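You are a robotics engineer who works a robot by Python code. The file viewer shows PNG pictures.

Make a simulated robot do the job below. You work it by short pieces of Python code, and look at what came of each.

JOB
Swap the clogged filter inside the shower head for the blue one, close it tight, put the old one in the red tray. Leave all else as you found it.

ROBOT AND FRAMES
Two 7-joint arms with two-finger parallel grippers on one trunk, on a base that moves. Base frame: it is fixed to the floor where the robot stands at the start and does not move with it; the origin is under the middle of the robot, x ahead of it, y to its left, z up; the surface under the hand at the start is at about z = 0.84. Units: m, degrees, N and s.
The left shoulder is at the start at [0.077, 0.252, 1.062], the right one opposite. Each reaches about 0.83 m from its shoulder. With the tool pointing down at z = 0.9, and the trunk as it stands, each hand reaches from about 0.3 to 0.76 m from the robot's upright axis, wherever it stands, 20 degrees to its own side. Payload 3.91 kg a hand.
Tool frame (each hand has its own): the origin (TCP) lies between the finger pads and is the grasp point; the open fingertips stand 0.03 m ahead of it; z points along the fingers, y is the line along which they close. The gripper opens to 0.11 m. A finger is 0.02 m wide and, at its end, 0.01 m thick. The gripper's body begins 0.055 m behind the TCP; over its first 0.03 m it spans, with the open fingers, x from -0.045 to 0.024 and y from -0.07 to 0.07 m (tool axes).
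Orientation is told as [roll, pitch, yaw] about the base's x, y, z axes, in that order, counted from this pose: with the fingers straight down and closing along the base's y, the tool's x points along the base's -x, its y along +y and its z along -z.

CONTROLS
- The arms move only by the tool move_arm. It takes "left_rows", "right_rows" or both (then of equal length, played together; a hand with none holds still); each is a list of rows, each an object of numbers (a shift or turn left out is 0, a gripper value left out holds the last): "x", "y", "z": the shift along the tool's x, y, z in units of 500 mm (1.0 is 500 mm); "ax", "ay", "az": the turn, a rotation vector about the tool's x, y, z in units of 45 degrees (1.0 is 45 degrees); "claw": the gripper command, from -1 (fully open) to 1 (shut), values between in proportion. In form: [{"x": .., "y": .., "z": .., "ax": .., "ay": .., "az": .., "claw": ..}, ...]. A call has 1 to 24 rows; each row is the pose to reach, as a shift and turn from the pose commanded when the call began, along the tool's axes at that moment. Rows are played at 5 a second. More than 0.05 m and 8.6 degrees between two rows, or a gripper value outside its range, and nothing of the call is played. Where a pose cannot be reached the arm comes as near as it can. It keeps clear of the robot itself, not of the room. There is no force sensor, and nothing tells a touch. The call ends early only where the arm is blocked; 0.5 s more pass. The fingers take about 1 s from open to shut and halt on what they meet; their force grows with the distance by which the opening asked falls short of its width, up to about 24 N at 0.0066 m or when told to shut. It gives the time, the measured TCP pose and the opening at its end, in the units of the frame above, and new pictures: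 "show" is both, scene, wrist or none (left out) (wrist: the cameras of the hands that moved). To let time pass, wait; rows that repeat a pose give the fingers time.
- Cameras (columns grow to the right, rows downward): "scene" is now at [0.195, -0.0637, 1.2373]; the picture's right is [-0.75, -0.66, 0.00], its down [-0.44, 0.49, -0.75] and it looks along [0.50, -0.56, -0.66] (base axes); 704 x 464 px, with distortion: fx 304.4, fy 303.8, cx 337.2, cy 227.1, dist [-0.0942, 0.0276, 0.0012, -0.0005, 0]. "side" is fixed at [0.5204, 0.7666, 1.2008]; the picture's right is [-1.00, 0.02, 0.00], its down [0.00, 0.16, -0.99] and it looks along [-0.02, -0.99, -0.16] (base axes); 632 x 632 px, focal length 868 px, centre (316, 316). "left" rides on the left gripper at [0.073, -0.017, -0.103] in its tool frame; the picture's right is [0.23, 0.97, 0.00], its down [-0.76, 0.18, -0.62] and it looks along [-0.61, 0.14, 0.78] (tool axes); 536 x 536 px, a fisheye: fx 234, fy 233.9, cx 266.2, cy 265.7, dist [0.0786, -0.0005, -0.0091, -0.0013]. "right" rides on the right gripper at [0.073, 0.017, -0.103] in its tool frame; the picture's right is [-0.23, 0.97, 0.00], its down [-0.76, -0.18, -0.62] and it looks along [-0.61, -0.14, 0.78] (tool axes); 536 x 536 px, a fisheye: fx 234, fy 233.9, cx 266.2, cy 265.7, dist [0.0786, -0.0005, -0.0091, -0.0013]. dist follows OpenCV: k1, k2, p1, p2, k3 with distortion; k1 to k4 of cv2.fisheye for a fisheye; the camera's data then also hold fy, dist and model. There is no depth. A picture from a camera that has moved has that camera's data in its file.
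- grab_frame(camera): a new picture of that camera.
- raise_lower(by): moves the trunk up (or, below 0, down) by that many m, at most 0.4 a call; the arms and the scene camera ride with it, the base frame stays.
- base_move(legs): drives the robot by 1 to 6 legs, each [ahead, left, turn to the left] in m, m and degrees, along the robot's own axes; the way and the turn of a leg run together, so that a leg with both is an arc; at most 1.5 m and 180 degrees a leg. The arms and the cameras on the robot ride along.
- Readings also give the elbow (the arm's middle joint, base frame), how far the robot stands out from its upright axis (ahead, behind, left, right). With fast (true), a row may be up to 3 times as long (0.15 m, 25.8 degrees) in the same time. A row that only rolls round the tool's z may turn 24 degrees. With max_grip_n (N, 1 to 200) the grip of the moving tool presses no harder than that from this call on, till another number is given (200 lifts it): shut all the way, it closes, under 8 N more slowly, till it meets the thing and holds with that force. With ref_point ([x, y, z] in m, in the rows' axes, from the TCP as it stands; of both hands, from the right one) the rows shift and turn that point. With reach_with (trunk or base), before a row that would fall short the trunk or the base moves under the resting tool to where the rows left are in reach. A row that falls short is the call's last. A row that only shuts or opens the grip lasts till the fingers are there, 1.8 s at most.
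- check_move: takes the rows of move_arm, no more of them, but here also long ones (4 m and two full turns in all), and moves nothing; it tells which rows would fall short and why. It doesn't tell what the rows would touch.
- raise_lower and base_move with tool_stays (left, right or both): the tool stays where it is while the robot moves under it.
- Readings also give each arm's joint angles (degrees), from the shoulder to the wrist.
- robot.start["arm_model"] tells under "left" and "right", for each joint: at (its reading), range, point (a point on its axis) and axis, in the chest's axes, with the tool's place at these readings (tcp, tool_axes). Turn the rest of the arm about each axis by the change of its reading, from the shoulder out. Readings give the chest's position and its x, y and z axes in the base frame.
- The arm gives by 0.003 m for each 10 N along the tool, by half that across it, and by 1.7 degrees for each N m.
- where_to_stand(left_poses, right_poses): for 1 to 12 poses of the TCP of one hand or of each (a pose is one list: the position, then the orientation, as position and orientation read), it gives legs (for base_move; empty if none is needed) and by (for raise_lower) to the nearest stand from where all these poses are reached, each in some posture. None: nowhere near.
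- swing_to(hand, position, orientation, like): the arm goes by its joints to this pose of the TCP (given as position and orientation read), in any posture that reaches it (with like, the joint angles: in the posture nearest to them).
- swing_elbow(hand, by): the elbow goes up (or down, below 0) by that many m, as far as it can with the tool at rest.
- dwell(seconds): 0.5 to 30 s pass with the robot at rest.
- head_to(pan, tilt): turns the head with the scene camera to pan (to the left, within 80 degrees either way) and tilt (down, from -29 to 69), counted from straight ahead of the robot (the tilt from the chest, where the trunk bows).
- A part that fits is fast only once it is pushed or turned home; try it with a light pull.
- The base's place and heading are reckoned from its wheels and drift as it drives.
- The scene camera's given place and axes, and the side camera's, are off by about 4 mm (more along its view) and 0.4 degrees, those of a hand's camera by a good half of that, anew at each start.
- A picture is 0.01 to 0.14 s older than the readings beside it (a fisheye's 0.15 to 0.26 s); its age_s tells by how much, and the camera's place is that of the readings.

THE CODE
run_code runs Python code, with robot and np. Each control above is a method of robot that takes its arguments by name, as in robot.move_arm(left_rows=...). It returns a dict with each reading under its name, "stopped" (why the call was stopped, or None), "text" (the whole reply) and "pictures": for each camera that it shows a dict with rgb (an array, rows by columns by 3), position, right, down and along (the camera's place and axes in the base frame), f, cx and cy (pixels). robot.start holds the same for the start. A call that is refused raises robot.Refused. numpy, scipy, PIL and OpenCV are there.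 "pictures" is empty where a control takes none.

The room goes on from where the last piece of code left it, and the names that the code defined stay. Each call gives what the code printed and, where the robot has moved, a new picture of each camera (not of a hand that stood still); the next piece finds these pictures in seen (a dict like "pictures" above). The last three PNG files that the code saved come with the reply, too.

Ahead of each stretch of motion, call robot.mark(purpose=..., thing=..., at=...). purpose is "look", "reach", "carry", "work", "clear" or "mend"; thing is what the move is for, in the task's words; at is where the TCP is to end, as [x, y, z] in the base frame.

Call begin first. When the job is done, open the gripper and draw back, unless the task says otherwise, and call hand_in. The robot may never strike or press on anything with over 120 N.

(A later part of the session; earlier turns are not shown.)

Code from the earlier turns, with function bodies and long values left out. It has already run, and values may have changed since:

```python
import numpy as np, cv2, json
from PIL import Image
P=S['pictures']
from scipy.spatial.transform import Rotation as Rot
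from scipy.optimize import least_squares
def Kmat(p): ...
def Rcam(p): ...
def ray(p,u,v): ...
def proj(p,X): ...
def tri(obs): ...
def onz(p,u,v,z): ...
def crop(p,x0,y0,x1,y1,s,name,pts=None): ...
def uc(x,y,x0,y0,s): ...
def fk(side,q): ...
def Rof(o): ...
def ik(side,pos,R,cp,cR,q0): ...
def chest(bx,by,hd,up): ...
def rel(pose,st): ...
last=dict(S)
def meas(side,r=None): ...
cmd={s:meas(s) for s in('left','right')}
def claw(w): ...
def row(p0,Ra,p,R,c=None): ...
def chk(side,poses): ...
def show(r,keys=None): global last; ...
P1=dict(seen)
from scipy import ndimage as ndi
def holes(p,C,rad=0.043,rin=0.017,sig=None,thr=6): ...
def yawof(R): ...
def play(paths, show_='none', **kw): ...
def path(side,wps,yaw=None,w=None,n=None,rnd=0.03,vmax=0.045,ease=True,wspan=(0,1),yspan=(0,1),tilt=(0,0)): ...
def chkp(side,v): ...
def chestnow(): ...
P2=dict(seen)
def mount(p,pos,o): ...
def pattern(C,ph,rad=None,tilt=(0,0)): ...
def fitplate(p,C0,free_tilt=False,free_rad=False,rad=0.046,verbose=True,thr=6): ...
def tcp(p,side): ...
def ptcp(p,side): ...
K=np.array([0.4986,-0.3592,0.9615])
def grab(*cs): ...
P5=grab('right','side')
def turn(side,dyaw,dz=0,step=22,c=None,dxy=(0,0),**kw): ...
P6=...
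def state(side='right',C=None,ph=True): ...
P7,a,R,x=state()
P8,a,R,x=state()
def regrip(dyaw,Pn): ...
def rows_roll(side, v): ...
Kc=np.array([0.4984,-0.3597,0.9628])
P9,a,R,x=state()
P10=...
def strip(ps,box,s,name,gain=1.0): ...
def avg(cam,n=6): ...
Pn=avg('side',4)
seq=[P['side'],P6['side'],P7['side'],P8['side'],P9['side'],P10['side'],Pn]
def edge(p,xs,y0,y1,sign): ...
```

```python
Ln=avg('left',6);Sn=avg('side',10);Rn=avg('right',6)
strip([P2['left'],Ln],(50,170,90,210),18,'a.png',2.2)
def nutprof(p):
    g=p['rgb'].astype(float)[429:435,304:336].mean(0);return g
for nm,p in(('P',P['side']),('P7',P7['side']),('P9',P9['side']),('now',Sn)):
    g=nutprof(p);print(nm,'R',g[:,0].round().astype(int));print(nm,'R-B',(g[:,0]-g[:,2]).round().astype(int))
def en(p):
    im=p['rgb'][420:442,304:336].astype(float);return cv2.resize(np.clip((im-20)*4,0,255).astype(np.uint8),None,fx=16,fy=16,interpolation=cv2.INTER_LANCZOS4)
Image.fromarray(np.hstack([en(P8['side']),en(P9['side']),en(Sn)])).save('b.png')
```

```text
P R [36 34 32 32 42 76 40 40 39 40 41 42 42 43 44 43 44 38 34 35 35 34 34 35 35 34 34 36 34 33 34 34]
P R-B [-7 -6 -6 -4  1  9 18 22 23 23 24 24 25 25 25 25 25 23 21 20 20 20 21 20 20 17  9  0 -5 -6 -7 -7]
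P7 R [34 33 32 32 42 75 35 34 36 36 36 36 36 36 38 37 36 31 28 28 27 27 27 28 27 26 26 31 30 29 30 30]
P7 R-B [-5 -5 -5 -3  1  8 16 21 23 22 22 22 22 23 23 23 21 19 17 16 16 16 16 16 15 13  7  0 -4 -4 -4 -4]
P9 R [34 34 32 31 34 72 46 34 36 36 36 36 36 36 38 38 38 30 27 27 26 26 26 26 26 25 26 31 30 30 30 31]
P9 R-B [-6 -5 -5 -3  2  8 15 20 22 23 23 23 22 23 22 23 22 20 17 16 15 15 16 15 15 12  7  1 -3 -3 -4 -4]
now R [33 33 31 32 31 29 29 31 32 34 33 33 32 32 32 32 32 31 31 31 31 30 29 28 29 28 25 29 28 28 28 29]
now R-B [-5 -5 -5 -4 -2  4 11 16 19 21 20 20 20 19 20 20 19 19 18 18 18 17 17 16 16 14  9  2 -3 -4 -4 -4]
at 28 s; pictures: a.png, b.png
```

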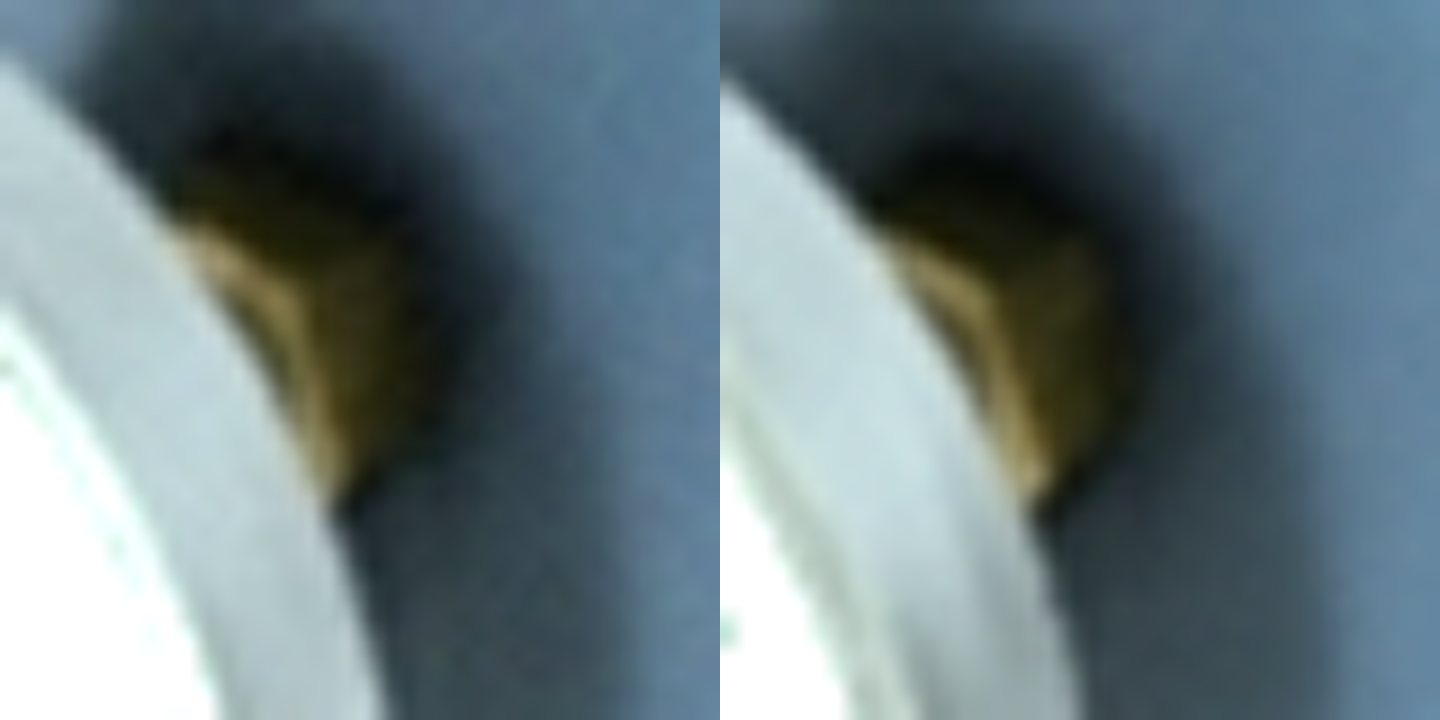

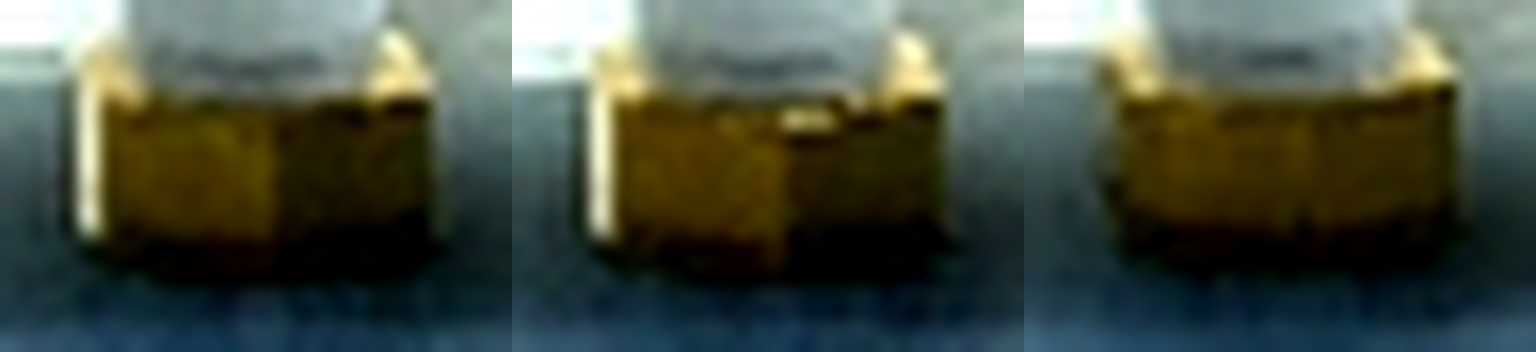

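```python
def reg(pa,pb,masks,sig=0.8):
    A=ndi.gaussian_filter(pa['rgb'].astype(float).mean(2),sig);B=ndi.gaussian_filter(pb['rgb'].astype(float).mean(2),sig)
    ys,xs=np.nonzero(masks)
    Bs=ndi.spline_filter(B)
    def res(x): return x[2]*ndi.map_coordinates(Bs,[ys+x[1],xs+x[0]],order=3,prefilter=False)+x[3]-A[ys,xs]
    s=least_squares(res,[0,0,1,0],loss='soft_l1',f_scale=2);return s.x[:2]
def box(*bs):
    m=np.zeros((632,632),bool)
    for x0,y0,x1,y1 in bs:m[y0:y1,x0:x1]=True
    return m
mBody=box((284,400,312,420),(328,400,352,420))
mBase=box((270,425,305,456),(336,425,370,456))
def whitec(p):
    # front edge of the white face, column by column
    g=p['rgb'].astype(float).mean(2);o=[]
    for x in range(292,349):
        yc=384.5+9.2*np.sqrt(max(0,1-((x-319.6)/34.5)**2));y0=int(yc)-3
        col=g[y0:y0+6,x];d=-np.diff(col);i=np.argmax(d);w=np.clip(d[max(0,i-1):i+2],0,None)
        o.append(y0+.5+(w*np.arange(max(0,i-1),min(i+2,len(d)))).sum()/w.sum())
    return np.array(o)
ref=P6['side'];w0=whitec(ref)
for nm,p in(('P0',P['side']),('P5',P5['side']),('P6',P6['side']),('P7',P7['side']),('P8',P8['side']),('P9',P9['side']),('P10',P10['side']),('now',Sn)):
    d=whitec(p)-w0;d=np.sort(d)[8:-8]
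    print(nm,'body',reg(ref,p,mBody).round(2),'base',reg(ref,p,mBase).round(2),'plate edge %.2f'%d.mean(),'knob foot',reg(P8['side'],p,box((310,380,321,388))).round(2))
```

```text
P0 body [-0.1  -0.11] base [0.87 0.74] plate edge 0.03 knob foot [0.37 1.01]
P5 body [-0.03  0.01] base [0.03 0.03] plate edge 0.04 knob foot [-0.02  0.94]
P6 body [0. 0.] base [0. 0.] plate edge 0.00 knob foot [-0.17  0.87]
P7 body [ 0.03 -0.  ] base [ 0.03 -0.03] plate edge -0.21 knob foot [-0.27  0.93]
P8 body [0.12 0.02] base [ 0.13 -0.  ] plate edge -0.79 knob foot [0. 0.]
P9 body [0.08 0.03] base [0.17 0.03] plate edge -0.78 knob foot [-0.27 -0.04]
P10 body [ 0.04 -0.48] base [ 0.04 -0.54] plate edge -1.97 knob foot [-0.38 -1.31]
now body [ 0.04 -0.48] base [ 0.03 -0.55] plate edge -1.97 knob foot [-0.4  -1.31]
at 28 s; pictures: none, as the robot has not moved
```

```python
Kc=np.array([0.4984,-0.3600,0.9638])
robot.mark(purpose='work',thing='shower head face plate',at=list(Kc))
v=[(Kc,cmd['right'][1],1.0)]+regrip(-322,Kc)[:-1]
r=play({'right':v})
P11,a,R,x=state()
def sidechk(p):
    d=whitec(p)-w0;d=np.sort(d)[8:-8];b=reg(ref,p,mBody)
    print('  body',b.round(2),'base',reg(ref,p,mBase).round(2),'plate edge %.2f'%d.mean(),'turned deg %.0f'%(22-(d.mean()-b[1])/0.00272))
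Sn2=avg('side',5);sidechk(Sn2)
Image.fromarray(np.hstack([en(P9['side']),en(Sn),en(Sn2)])).save('b.png')
```

```text
stopped None clock 31.6
left [0.5797, -0.0807, 1.0316] [0.1, 0.0, -29.9] 0.04 [142.0, 50.1, -89.4, 100.0, -74.5, 103.2, -140.3]
right [0.4983, -0.3605, 0.964] [-0.1, -0.1, -107.2] 0.0363 [141.7, 13.4, -100.6, 87.4, 109.4, -85.3, 160.6]
base [0.0113, -0.1836, -17.9] chest [0.072, -0.2029, 1.0745]
  cmd right [ 0.4984 -0.36    0.9638] [   0.    0. -107.] err mm [-0.1 -0.5  0.2]
  tcp by cam right [ 0.4975 -0.3598  0.9637] [  -0.14    0.   -106.99]
plate [ 0.4976 -0.3596  0.9277] phase 48.6 tilt   n 30 good 28 med 0.19
  plate in tool mm [ 0.1  0.1 36. ] phase-yaw 35.6
  body [ 0.   -0.44] base [ 0.09 -0.49] plate edge -1.95 turned deg 578
at 32 s; pictures: scene, right, side, b.png
```

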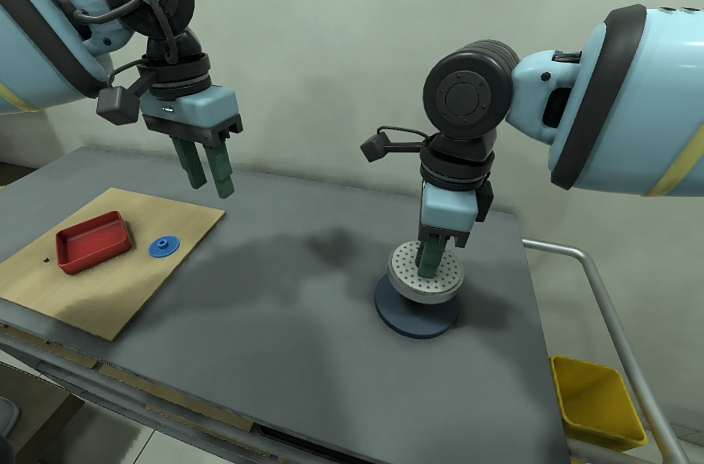

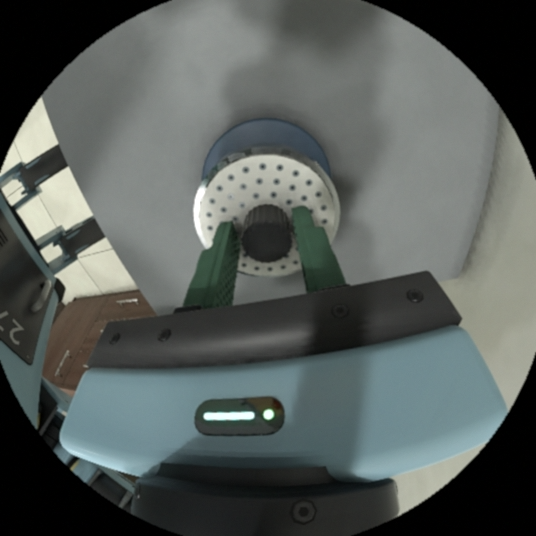

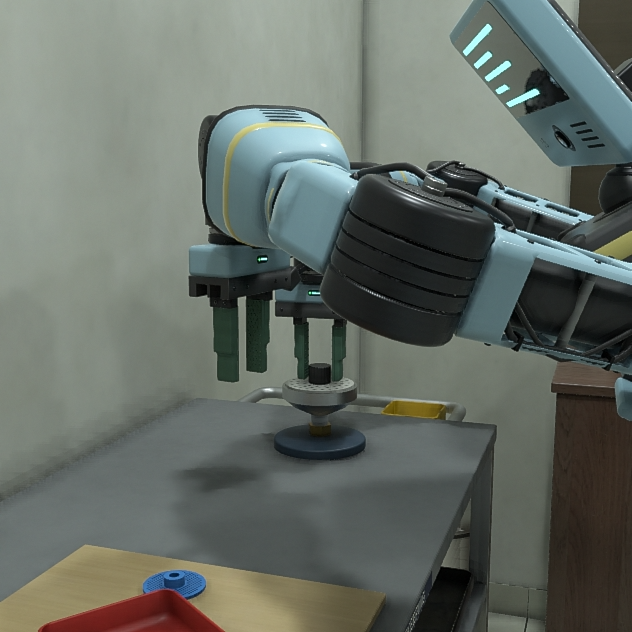

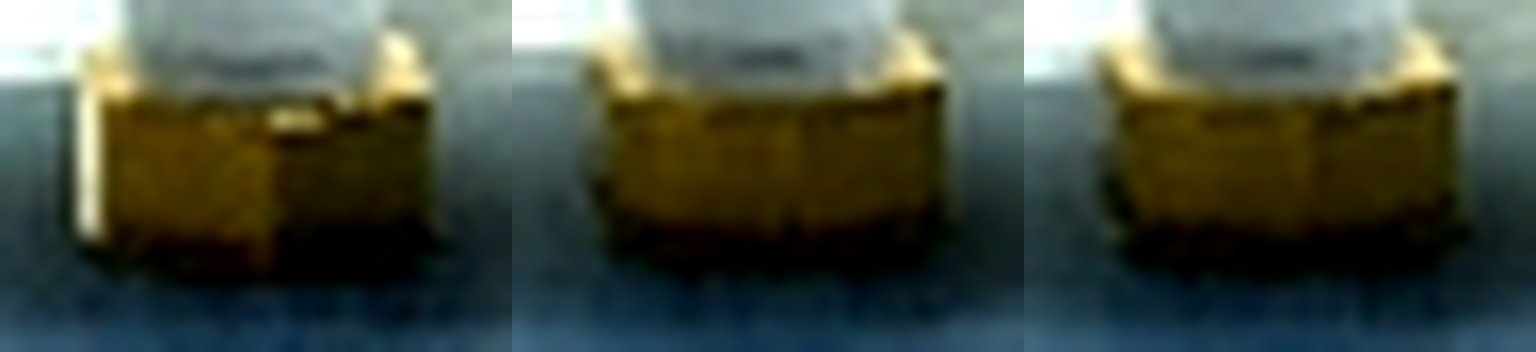

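```python
OFF=np.array([2.8,-0.9,35.7])/1000
def recentre(a,R,x):
    d=R.T@(x[:3]-a)-OFF;d[2]=0;return R@d
Kc=cmd['right'][0]+recentre(a,R,x)*0.9;print(Kc)
robot.mark(purpose='work',thing='shower head face plate',at=list(Kc+[0,0,0.001]))
Ra=cmd['right'][1]
r=play({'right':[(Kc,Ra,claw(0.034)),(Kc,Ra,1.0)]})
r=play({'right':turn('right',322,dz=0.0012,step=22)})
P12,a,R,x=state()
Sn3=avg('side',5);sidechk(Sn3)
Image.fromarray(np.hstack([en(P9['side']),en(Sn2),en(Sn3)])).save('b.png')
crop(Sn3,260,350,380,470,8,'a.png')
```

```text
[ 0.4986 -0.3626  0.9638]
stopped None clock 32.3
left [0.5797, -0.0805, 1.032] [0.1, -0.1, -29.9] 0.04 [142.0, 50.1, -89.4, 100.0, -74.5, 103.2, -140.3]
right [0.4986, -0.3625, 0.9638] [-0.1, -0.1, -107.1] 0.0289 [141.7, 13.8, -100.6, 87.6, 109.3, -85.4, 160.3]
base [0.0113, -0.1836, -17.9] chest [0.0719, -0.2028, 1.0745]
  cmd right [ 0.4986 -0.3626  0.9638] [   0.    0. -107.] err mm [0.  0.1 0. ]
stopped None clock 35.7
left [0.5795, -0.0818, 1.0317] [0.1, -0.1, -29.9] 0.04 [142.5, 50.0, -89.1, 99.8, -74.2, 103.7, -140.3]
right [0.4972, -0.3626, 0.9663] [-0.1, -0.4, -144.9] 0.0292 [129.0, 14.0, -82.4, 87.5, 96.3, -99.6, -158.5]
base [0.0113, -0.1836, -17.9] chest [0.0726, -0.2022, 1.07]
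  cmd right [ 0.4986 -0.3626  0.965 ] [   0.    0. -145.] err mm [-1.4 -0.   1.3]
  tcp by cam right [ 0.496  -0.3621  0.9636] [  -0.12   -0.32 -144.95]
plate [ 0.4978 -0.3596  0.9281] phase 10.9 tilt   n 34 good 31 med 0.21
  plate in tool mm [ 3.1 -0.9 35.5] phase-yaw 35.8
  body [ 0.72 -0.53] base [ 0.54 -0.65] plate edge 0.13 turned deg -219
at 36 s; pictures: scene, right, side, b.png, a.png
```

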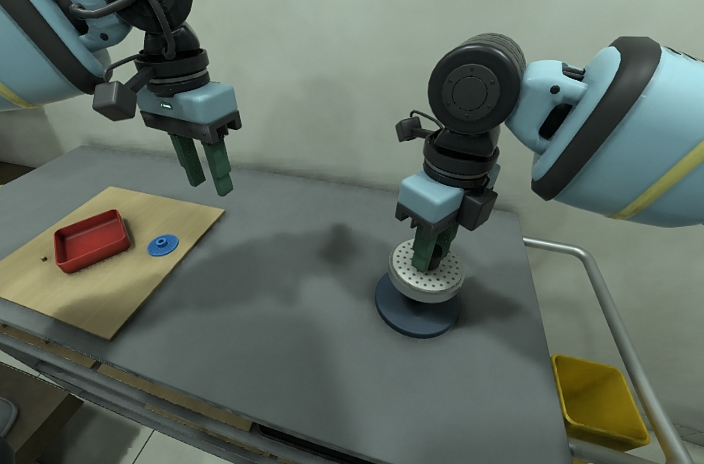

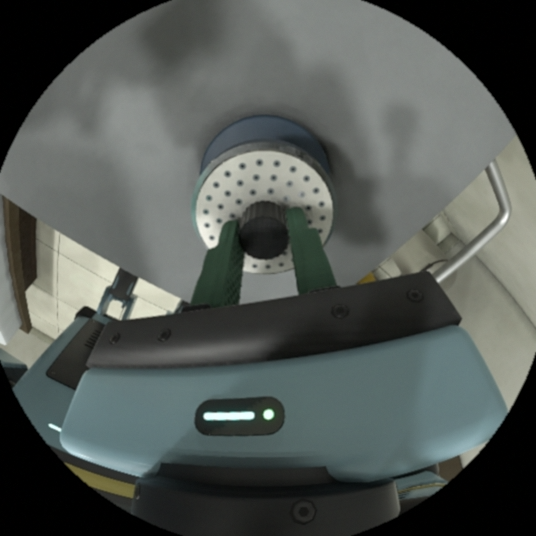

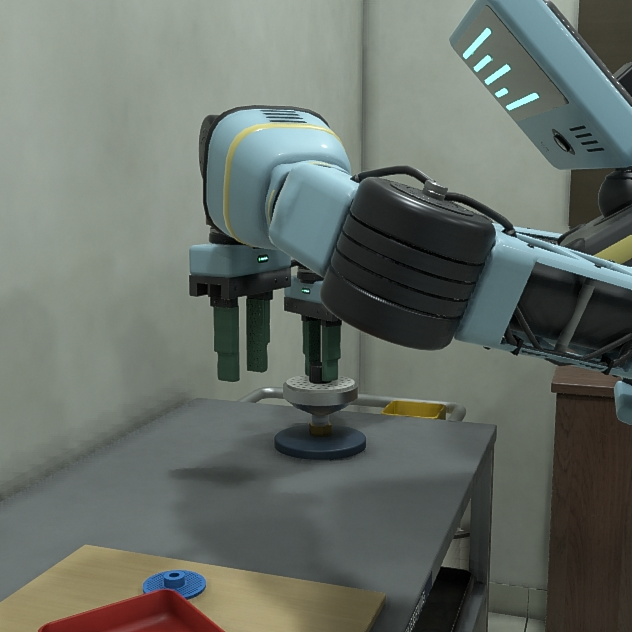

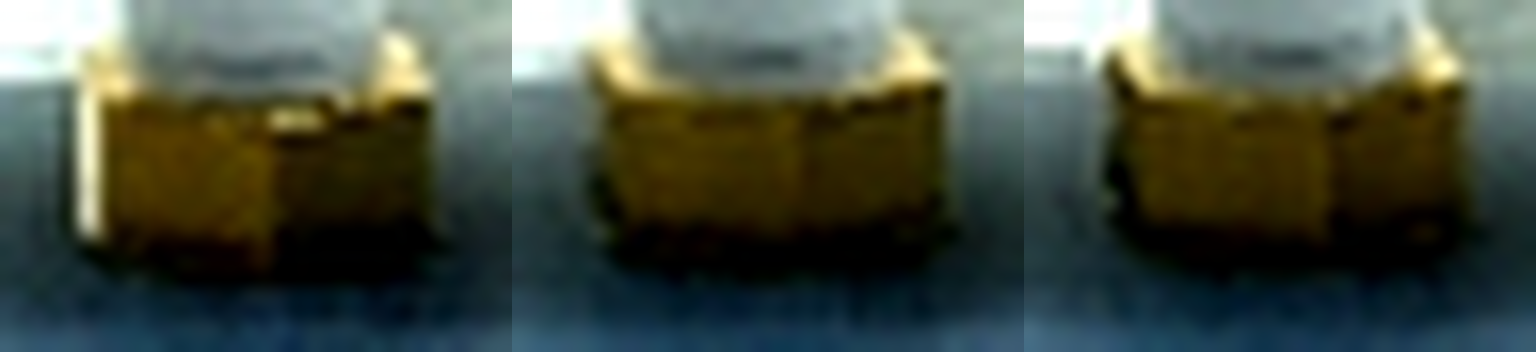

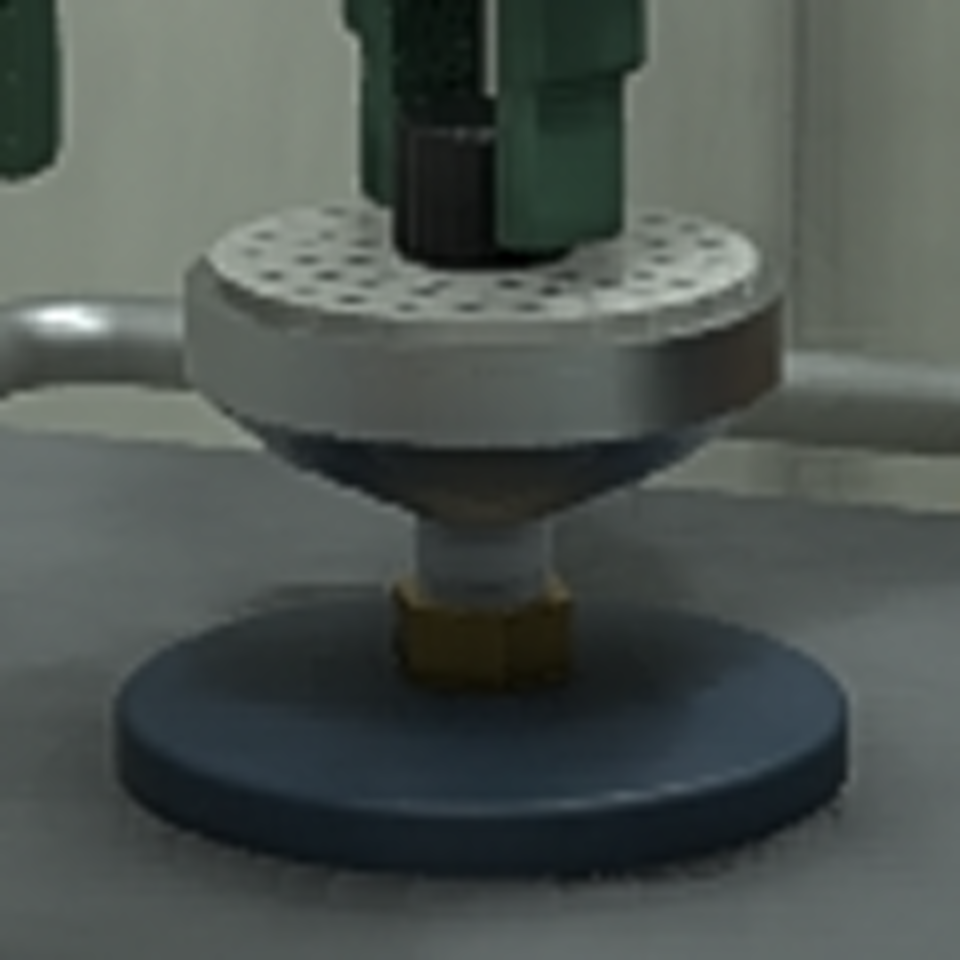

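```python
theta=964.9
p0,Ra=cmd['right'];Kend=p0.copy()
robot.mark(purpose='work',thing='shower head face plate',at=list(p0+[0,0,0.003]))
r=play({'right':[(p0+[0,0,0.0015],Ra,1.0),(p0+[0,0,0.003],Ra,1.0)]})
P13,a,R,x=state()
Sn4=avg('side',3)
mPlate=box((288,374,308,389),(340,374,354,389))
print('body',reg(Sn3,Sn4,mBody),'plate',reg(Sn3,Sn4,mPlate),'finger',reg(Sn3,Sn4,box((325,355,343,365))))
strip([Sn3,Sn4],(268,345,372,468),7,'b.png',1.3)
```

```text
stopped None clock 36.4
left [0.5807, -0.0802, 1.0338] [0.1, 0.0, -29.9] 0.04 [142.6, 50.0, -89.1, 99.8, -74.2, 103.7, -140.3]
right [0.4971, -0.3626, 0.9663] [0.0, -0.3, -144.7] 0.0292 [129.0, 14.1, -82.4, 87.8, 96.3, -99.7, -158.7]
base [0.0114, -0.1836, -17.9] chest [0.0723, -0.2026, 1.07]
  cmd right [ 0.4986 -0.3626  0.968 ] [   0.    0. -145.] err mm [-1.5 -0.  -1.7]
  tcp by cam right [ 0.4974 -0.3619  0.9649] [  -0.05   -0.24 -144.59]
plate [ 0.4993 -0.3594  0.9294] phase 11.2 tilt   n 34 good 32 med 0.21
  plate in tool mm [ 3.1 -0.9 35.6] phase-yaw 35.8
body [-0.0083  0.0004] plate [ 0.0029 -0.0051] finger [0.041  0.0664]
at 36 s; pictures: scene, side, b.png
```

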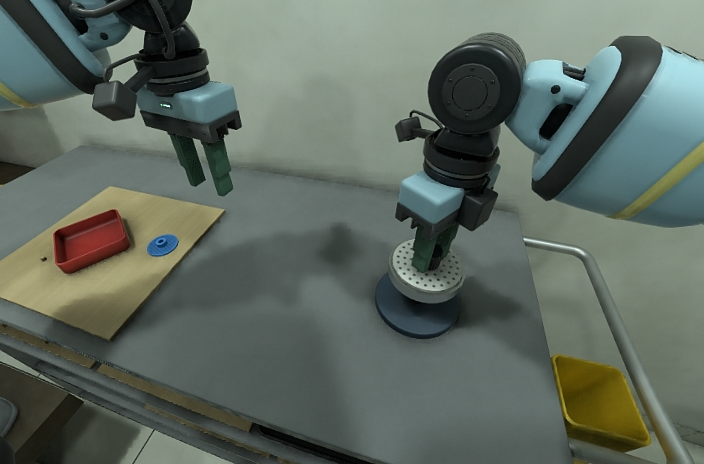

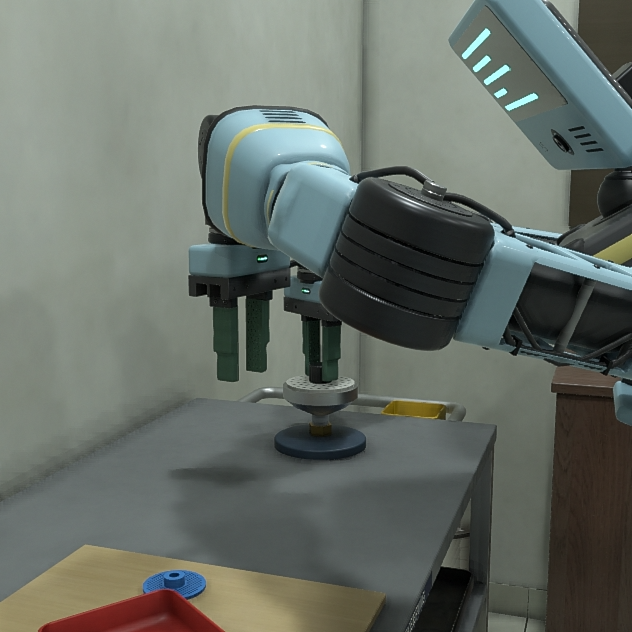

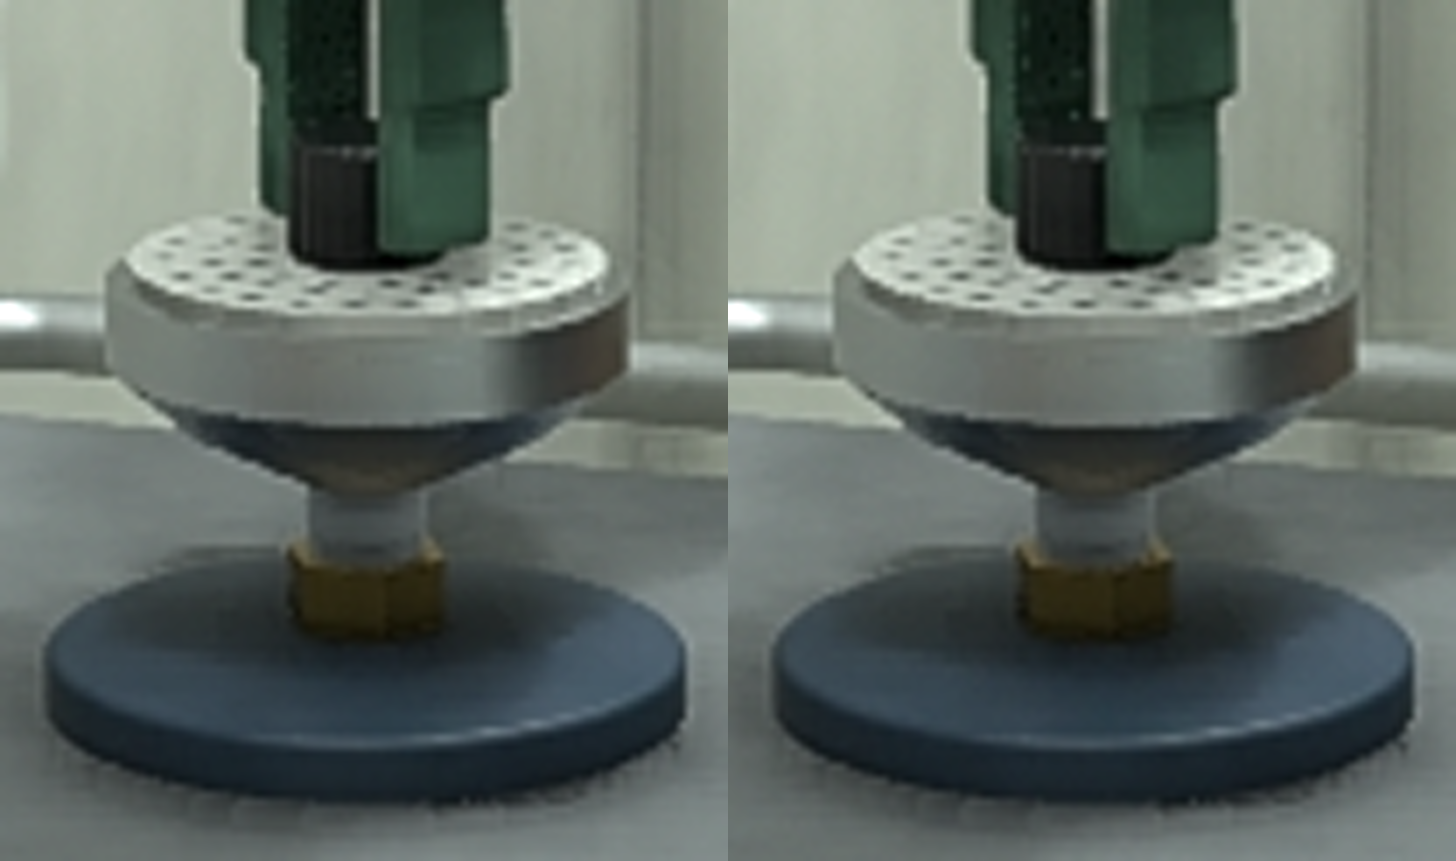

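```python
def stroke_out(Kc,ang=322):
    robot.mark(purpose='work',thing='shower head face plate',at=list(Kc))
    v=[(Kc,cmd['right'][1],1.0)]+regrip(-ang,Kc)[:-1]
    play({'right':v})
    Q,a,R,x=state();d=recentre(a,R,x);print('recentre',d*1000)
    if np.linalg.norm(d)>0.005: return None
    Kc=Kc+d*0.9;Ra=cmd['right'][1]
    robot.mark(purpose='work',thing='shower head face plate',at=list(Kc+[0,0,0.004]))
    play({'right':[(Kc,Ra,1.0)]})
    play({'right':turn('right',ang,dz=0.0012*ang/322,step=22)})
    Q,a,R,x=state();Sa=avg('side',2)
    p0,Ra=cmd['right']
    play({'right':[(p0+[0,0,0.0015],Ra,1.0),(p0+[0,0,0.003],Ra,1.0)]})
    Sb=avg('side',2)
    print('vs ref body',reg(ref,Sa,mBody),'plate vs Sn3',reg(Sn3,Sa,mPlate))
    print('pull: body',reg(Sa,Sb,mBody),'plate',reg(Sa,Sb,mPlate),'finger',reg(Sa,Sb,box((325,352,343,363))))
    strip([Sa,Sb],(268,345,372,468),7,'b.png',1.3)
    Image.fromarray(np.hstack([en(P9['side']),en(Sn3),en(Sb)])).save('a.png')
    return p0,Sa,Sb,Q
out4=stroke_out(Kend+[-0.0006,-0.0004,0])
```

```text
stopped None clock 40.3
left [0.5804, -0.0802, 1.0337] [0.2, 0.1, -30.0] 0.04 [142.2, 50.1, -89.2, 99.9, -74.4, 103.5, -140.3]
right [0.4973, -0.3644, 0.9654] [0.1, 0.0, -107.2] 0.0358 [142.0, 14.0, -100.3, 88.0, 109.1, -85.6, 160.7]
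base [0.0113, -0.1836, -17.9] chest [0.0722, -0.2025, 1.0717]
  cmd right [ 0.498 -0.363  0.965] [   0.    0. -107.] err mm [-0.7 -1.4  0.4]
  tcp by cam right [ 0.4976 -0.3636  0.9643] [   0.25    0.01 -107.11]
plate [ 0.4978 -0.36    0.929 ] phase 9.1 tilt   n 33 good 33 med 0.17
  plate in tool mm [ 3.5 -1.  35.3] phase-yaw 56.2
recentre [ 0.0949  0.661  -0.0004]
stopped None clock 40.8
left [0.5805, -0.0805, 1.0338] [0.1, 0.0, -29.9] 0.04 [142.2, 50.1, -89.2, 99.9, -74.4, 103.5, -140.3]
right [0.4971, -0.3644, 0.9653] [0.1, 0.0, -107.1] 0.0292 [141.9, 14.0, -100.2, 87.9, 109.2, -85.7, 160.8]
base [0.0113, -0.1836, -17.9] chest [0.0722, -0.2028, 1.0717]
  cmd right [ 0.4981 -0.3624  0.965 ] [   0.    0. -107.] err mm [-1.  -2.   0.3]
stopped None clock 44.3
left [0.5804, -0.0802, 1.0336] [0.1, -0.1, -30.1] 0.04 [141.9, 50.1, -89.4, 100.0, -74.6, 103.2, -140.3]
right [0.4972, -0.3622, 0.9651] [-0.1, -0.3, -144.8] 0.0292 [127.2, 14.0, -81.2, 87.7, 94.8, -100.4, -158.6]
base [0.0114, -0.1836, -17.9] chest [0.0716, -0.2022, 1.075]
  cmd right [ 0.4981 -0.3624  0.9662] [   0.    0. -145.] err mm [-0.9  0.2 -1.1]
  tcp by cam right [ 0.4976 -0.3619  0.9658] [  -0.09   -0.27 -144.86]
plate [ 0.4997 -0.3592  0.9308] phase 33.5 tilt   n 32 good 30 med 0.24
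  plate in tool mm [ 3.4 -0.9 35. ] phase-yaw 58.4
stopped None clock 45.1
left [0.5803, -0.0802, 1.0339] [0.1, -0.1, -30.0] 0.04 [141.9, 50.1, -89.4, 100.0, -74.6, 103.2, -140.3]
right [0.4968, -0.3626, 0.9684] [-0.2, -0.2, -145.0] 0.0292 [127.5, 13.9, -81.0, 87.4, 95.0, -100.7, -158.4]
base [0.0113, -0.1836, -17.9] chest [0.0715, -0.2022, 1.075]
  cmd right [ 0.4981 -0.3624  0.9692] [   0.    0. -145.] err mm [-1.3 -0.2 -0.8]
vs ref body [ 0.7769 -0.49  ] plate vs Sn3 [-0.5777 -0.4211]
pull: body [-0.0064 -0.0037] plate [-0.005  -1.8739] finger [-0.2859 -2.0395]
at 45 s; pictures: scene, right, side, b.png, a.png
```

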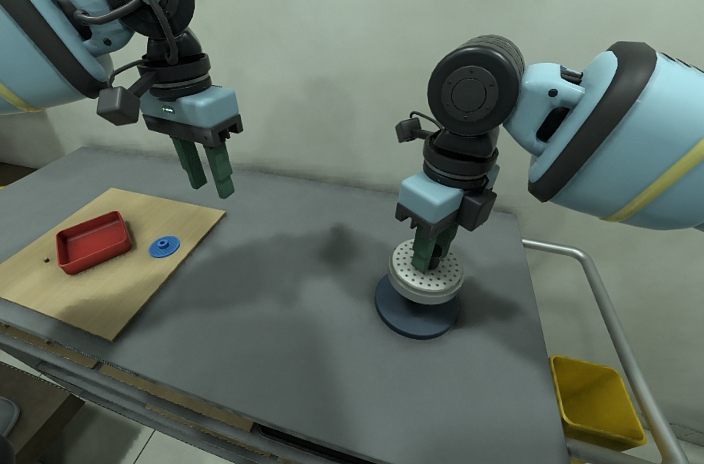

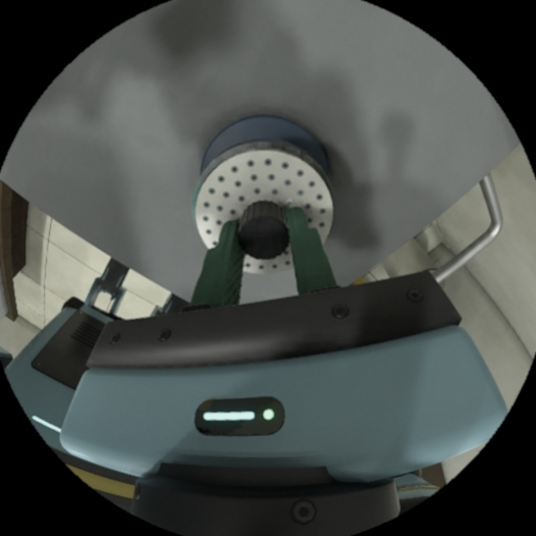

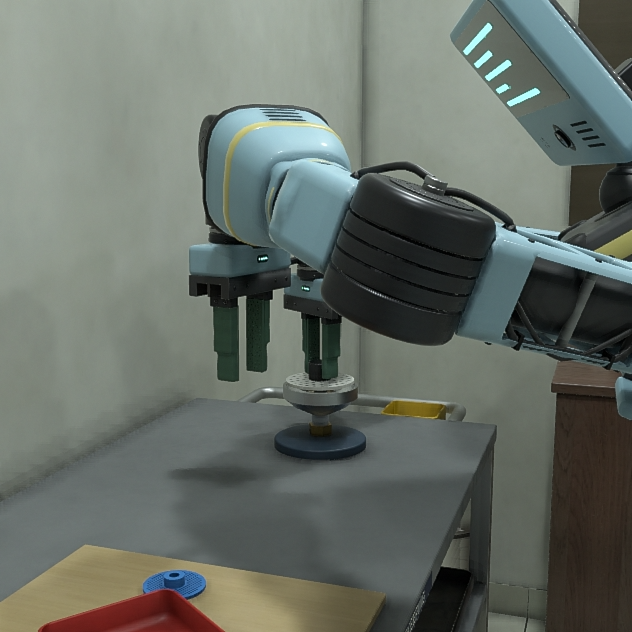

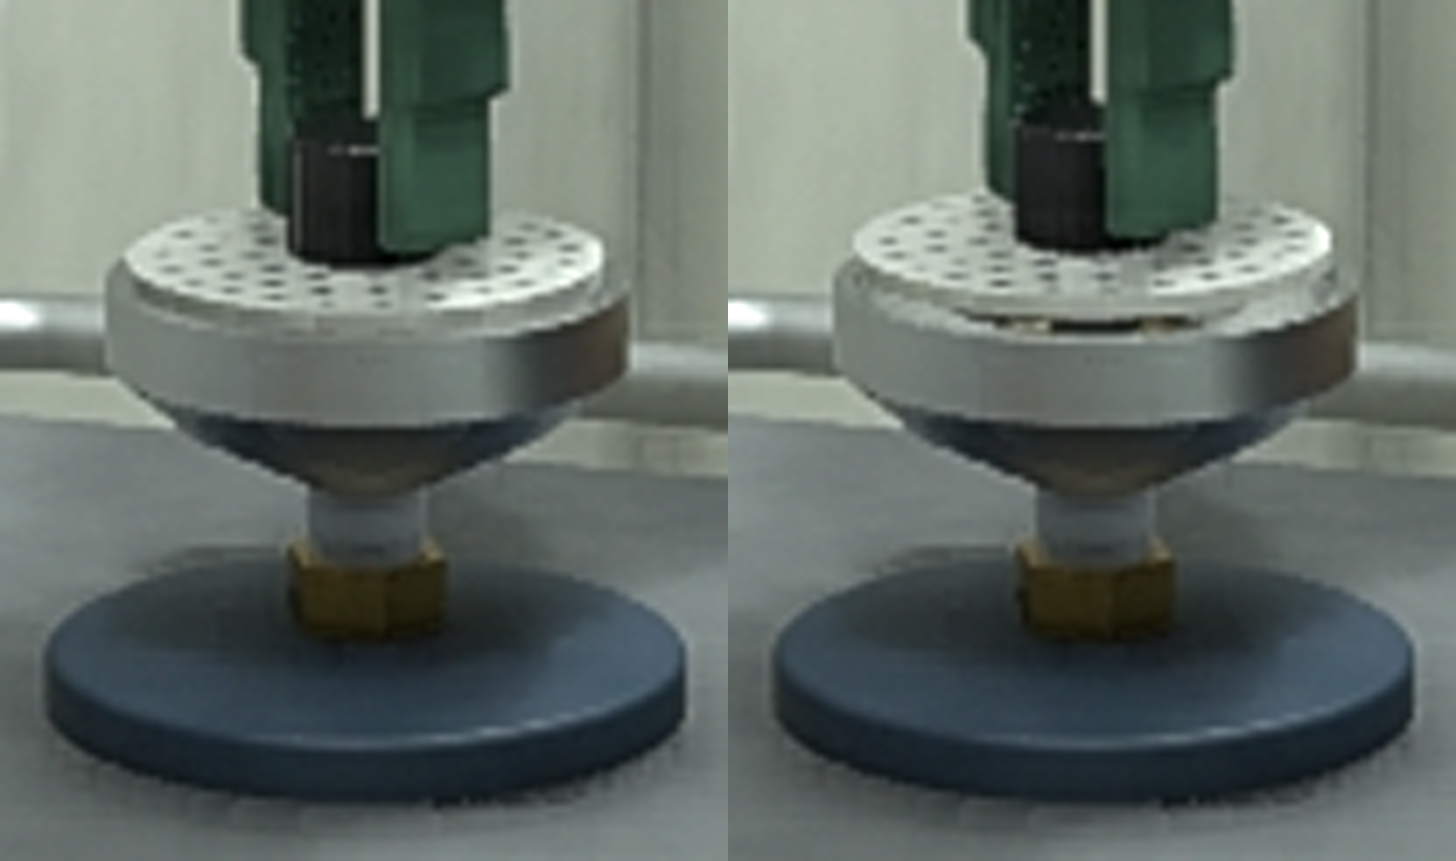

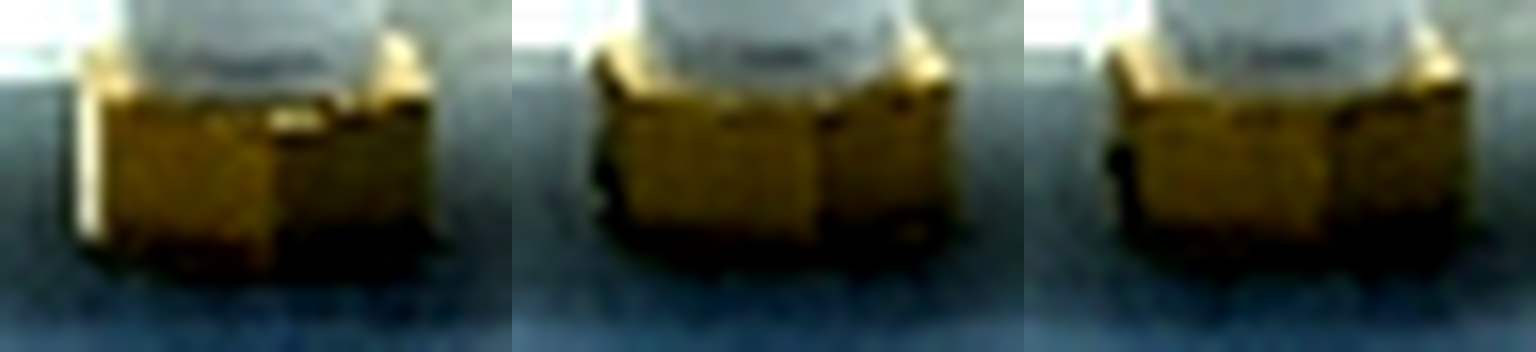

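```python
theta=1287.5
Kfree,Sa4,Sb4,Q4=out4;Rfree=cmd['right'][1].copy()
T=Kfree+[0,0,0.045]
robot.mark(purpose='carry',thing='shower head face plate',at=list(T))
r=play({'right':path('right',[T],n=7)})
P14=grab('right','side','scene','left')
crop(P14['side'],260,320,380,440,8,'a.png')
crop(P14['scene'],370,200,480,310,8,'b.png')
crop(P14['left'],0,150,110,260,8,'c.png')
```

```text
stopped None clock 46.8
left [0.5805, -0.0802, 1.0338] [0.1, 0.0, -30.0] 0.04 [142.0, 50.1, -89.3, 100.0, -74.5, 103.3, -140.3]
right [0.4981, -0.3639, 1.0115] [-0.1, 0.0, -145.2] 0.0 [131.9, 12.9, -79.5, 84.5, 98.5, -103.5, -159.2]
base [0.0113, -0.1836, -17.9] chest [0.0714, -0.202, 1.0747]
  cmd right [ 0.4981 -0.3624  1.0112] [   0.    0. -145.] err mm [ 0.  -1.5  0.3]
at 47 s; pictures: scene, right, side, a.png, b.png, c.png
```

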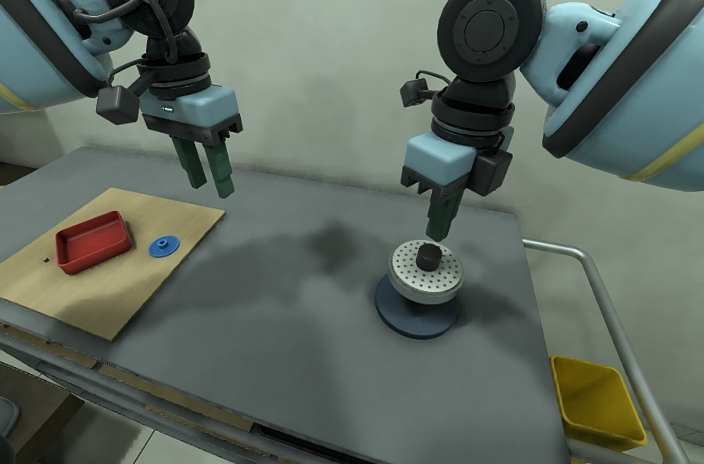

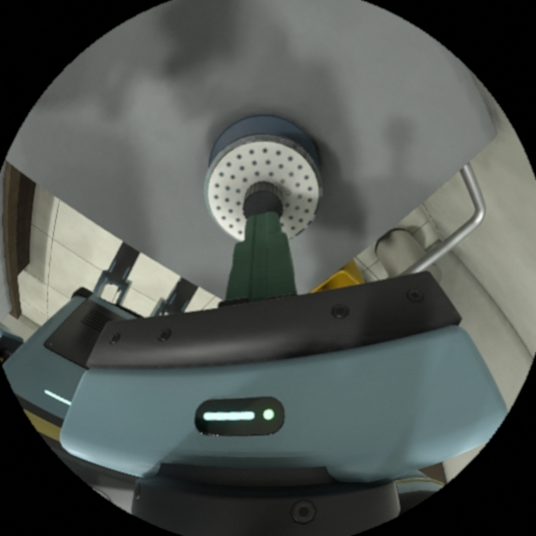

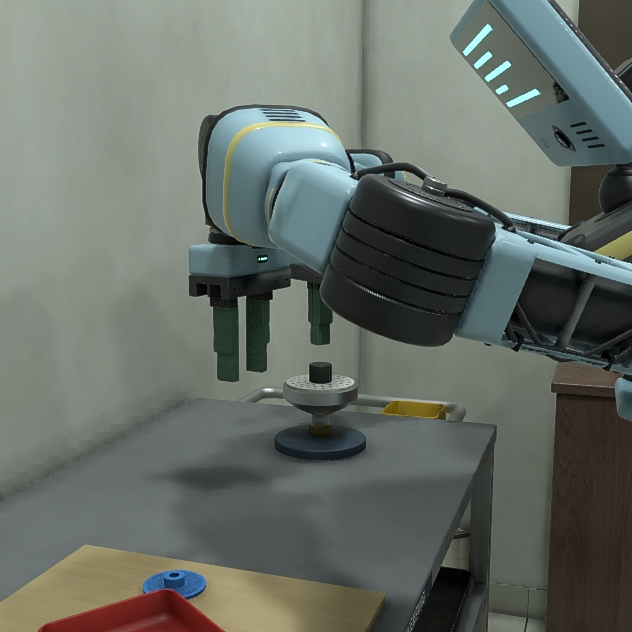

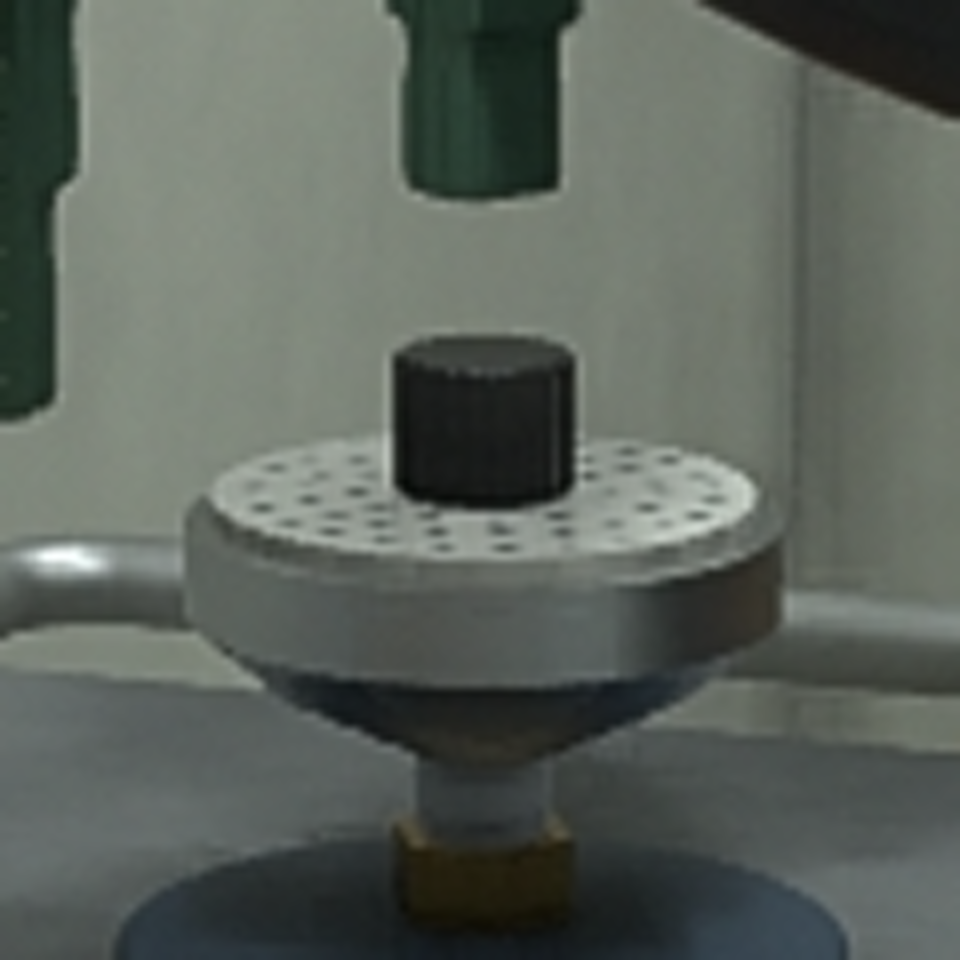

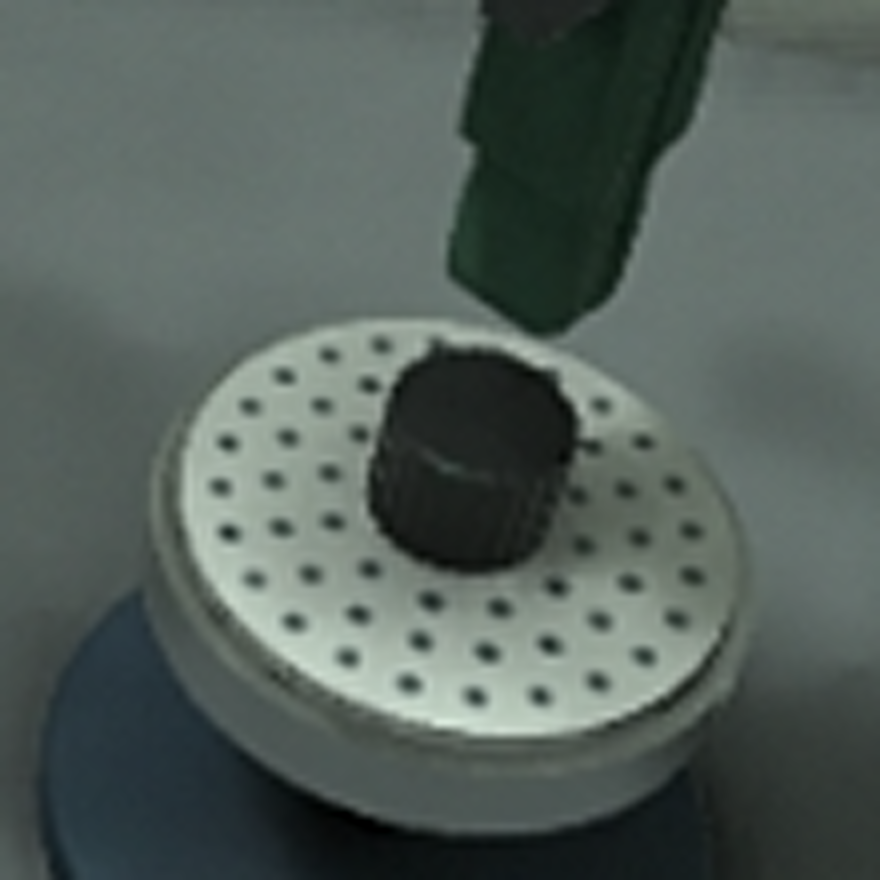

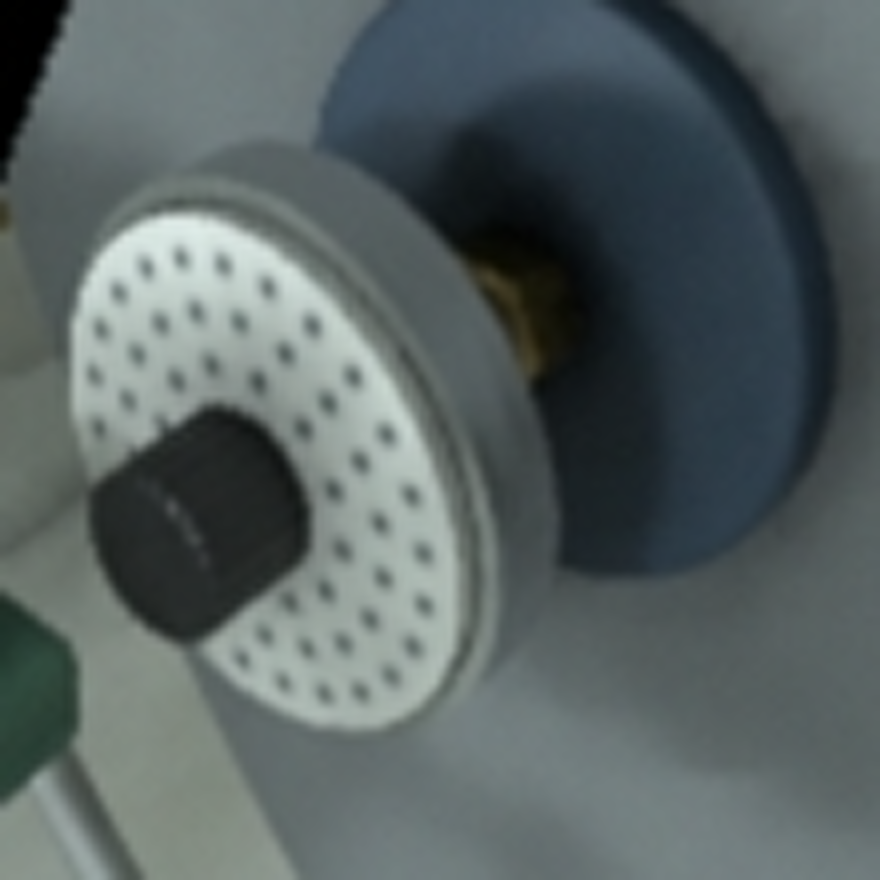

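```python
Sn5=avg('side',5)
print('body vs before',reg(Sb4,Sn5,mBody),'base',reg(Sb4,Sn5,mBase))
x=fitplate(P14['right'],[0.498,-0.361,0.93],free_tilt=True);a,R=ptcp(P14['right'],'right')
x=fitplate(P14['scene'],[0.492,-0.363,0.934],free_tilt=True)
x=fitplate(P1['scene'],[0.492,-0.361,0.93],free_tilt=True)
strip([Sn3,Sa4,Sb4,Sn5],(280,355,362,412),5,'a.png',1.3)
def vprof(p): return p['rgb'].astype(float)[383:400,313:329].mean((1,2)).round().astype(int)
for nm,p in(('P6',ref),('Sn2',Sn2),('Sn3',Sn3),('Sa4',Sa4),('Sb4',Sb4),('now',Sn5)): print(nm,vprof(p))
Image.fromarray(np.hstack([en(P9['side']),en(Sb4),en(Sn5)])).save('b.png')
crop(Sb4,280,370,362,405,16,'c.png')
```

```text
body vs before [-0.063  -0.0294] base [-0.0413  0.0338]
plate [ 0.4978 -0.3603  0.9312] phase 34.2 tilt [0.35 0.08]  n 40 good 40 med 0.17
  tcp by cam right [ 0.4978 -0.3634  1.0106] [   0.03   -0.16 -145.18]
plate [ 0.4901 -0.3628  0.9351] phase 34.5 tilt [0.11 0.05]  n 45 good 44 med 0.13
plate [ 0.4908 -0.3602  0.9316] phase 6.0 tilt [0.07 0.25]  n 47 good 44 med 0.13
P6 [ 21  18  15  54 126 118 122 134 117 149  83  78  86  85  85  85  84]
Sn2 [ 16  52 123 116 117 134 115 140  88  90  69  87  86  85  85  85  85]
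Sn3 [ 40 112 104 113 126 111 136 103 101 104  86  88  88  86  87  86  86]
Sa4 [ 76 114 126 109 129 125 124 101 100  93  93  84  85  84  85  85  85]
Sb4 [124 109 124 125 121 116 120  81  30  60 117  86  85  84  85  85  85]
now [ 71 139 143 128 153 134 150 101  99  99  90  84  84  83  85  85  85]
at 47 s; pictures: a.png, b.png, c.png
```

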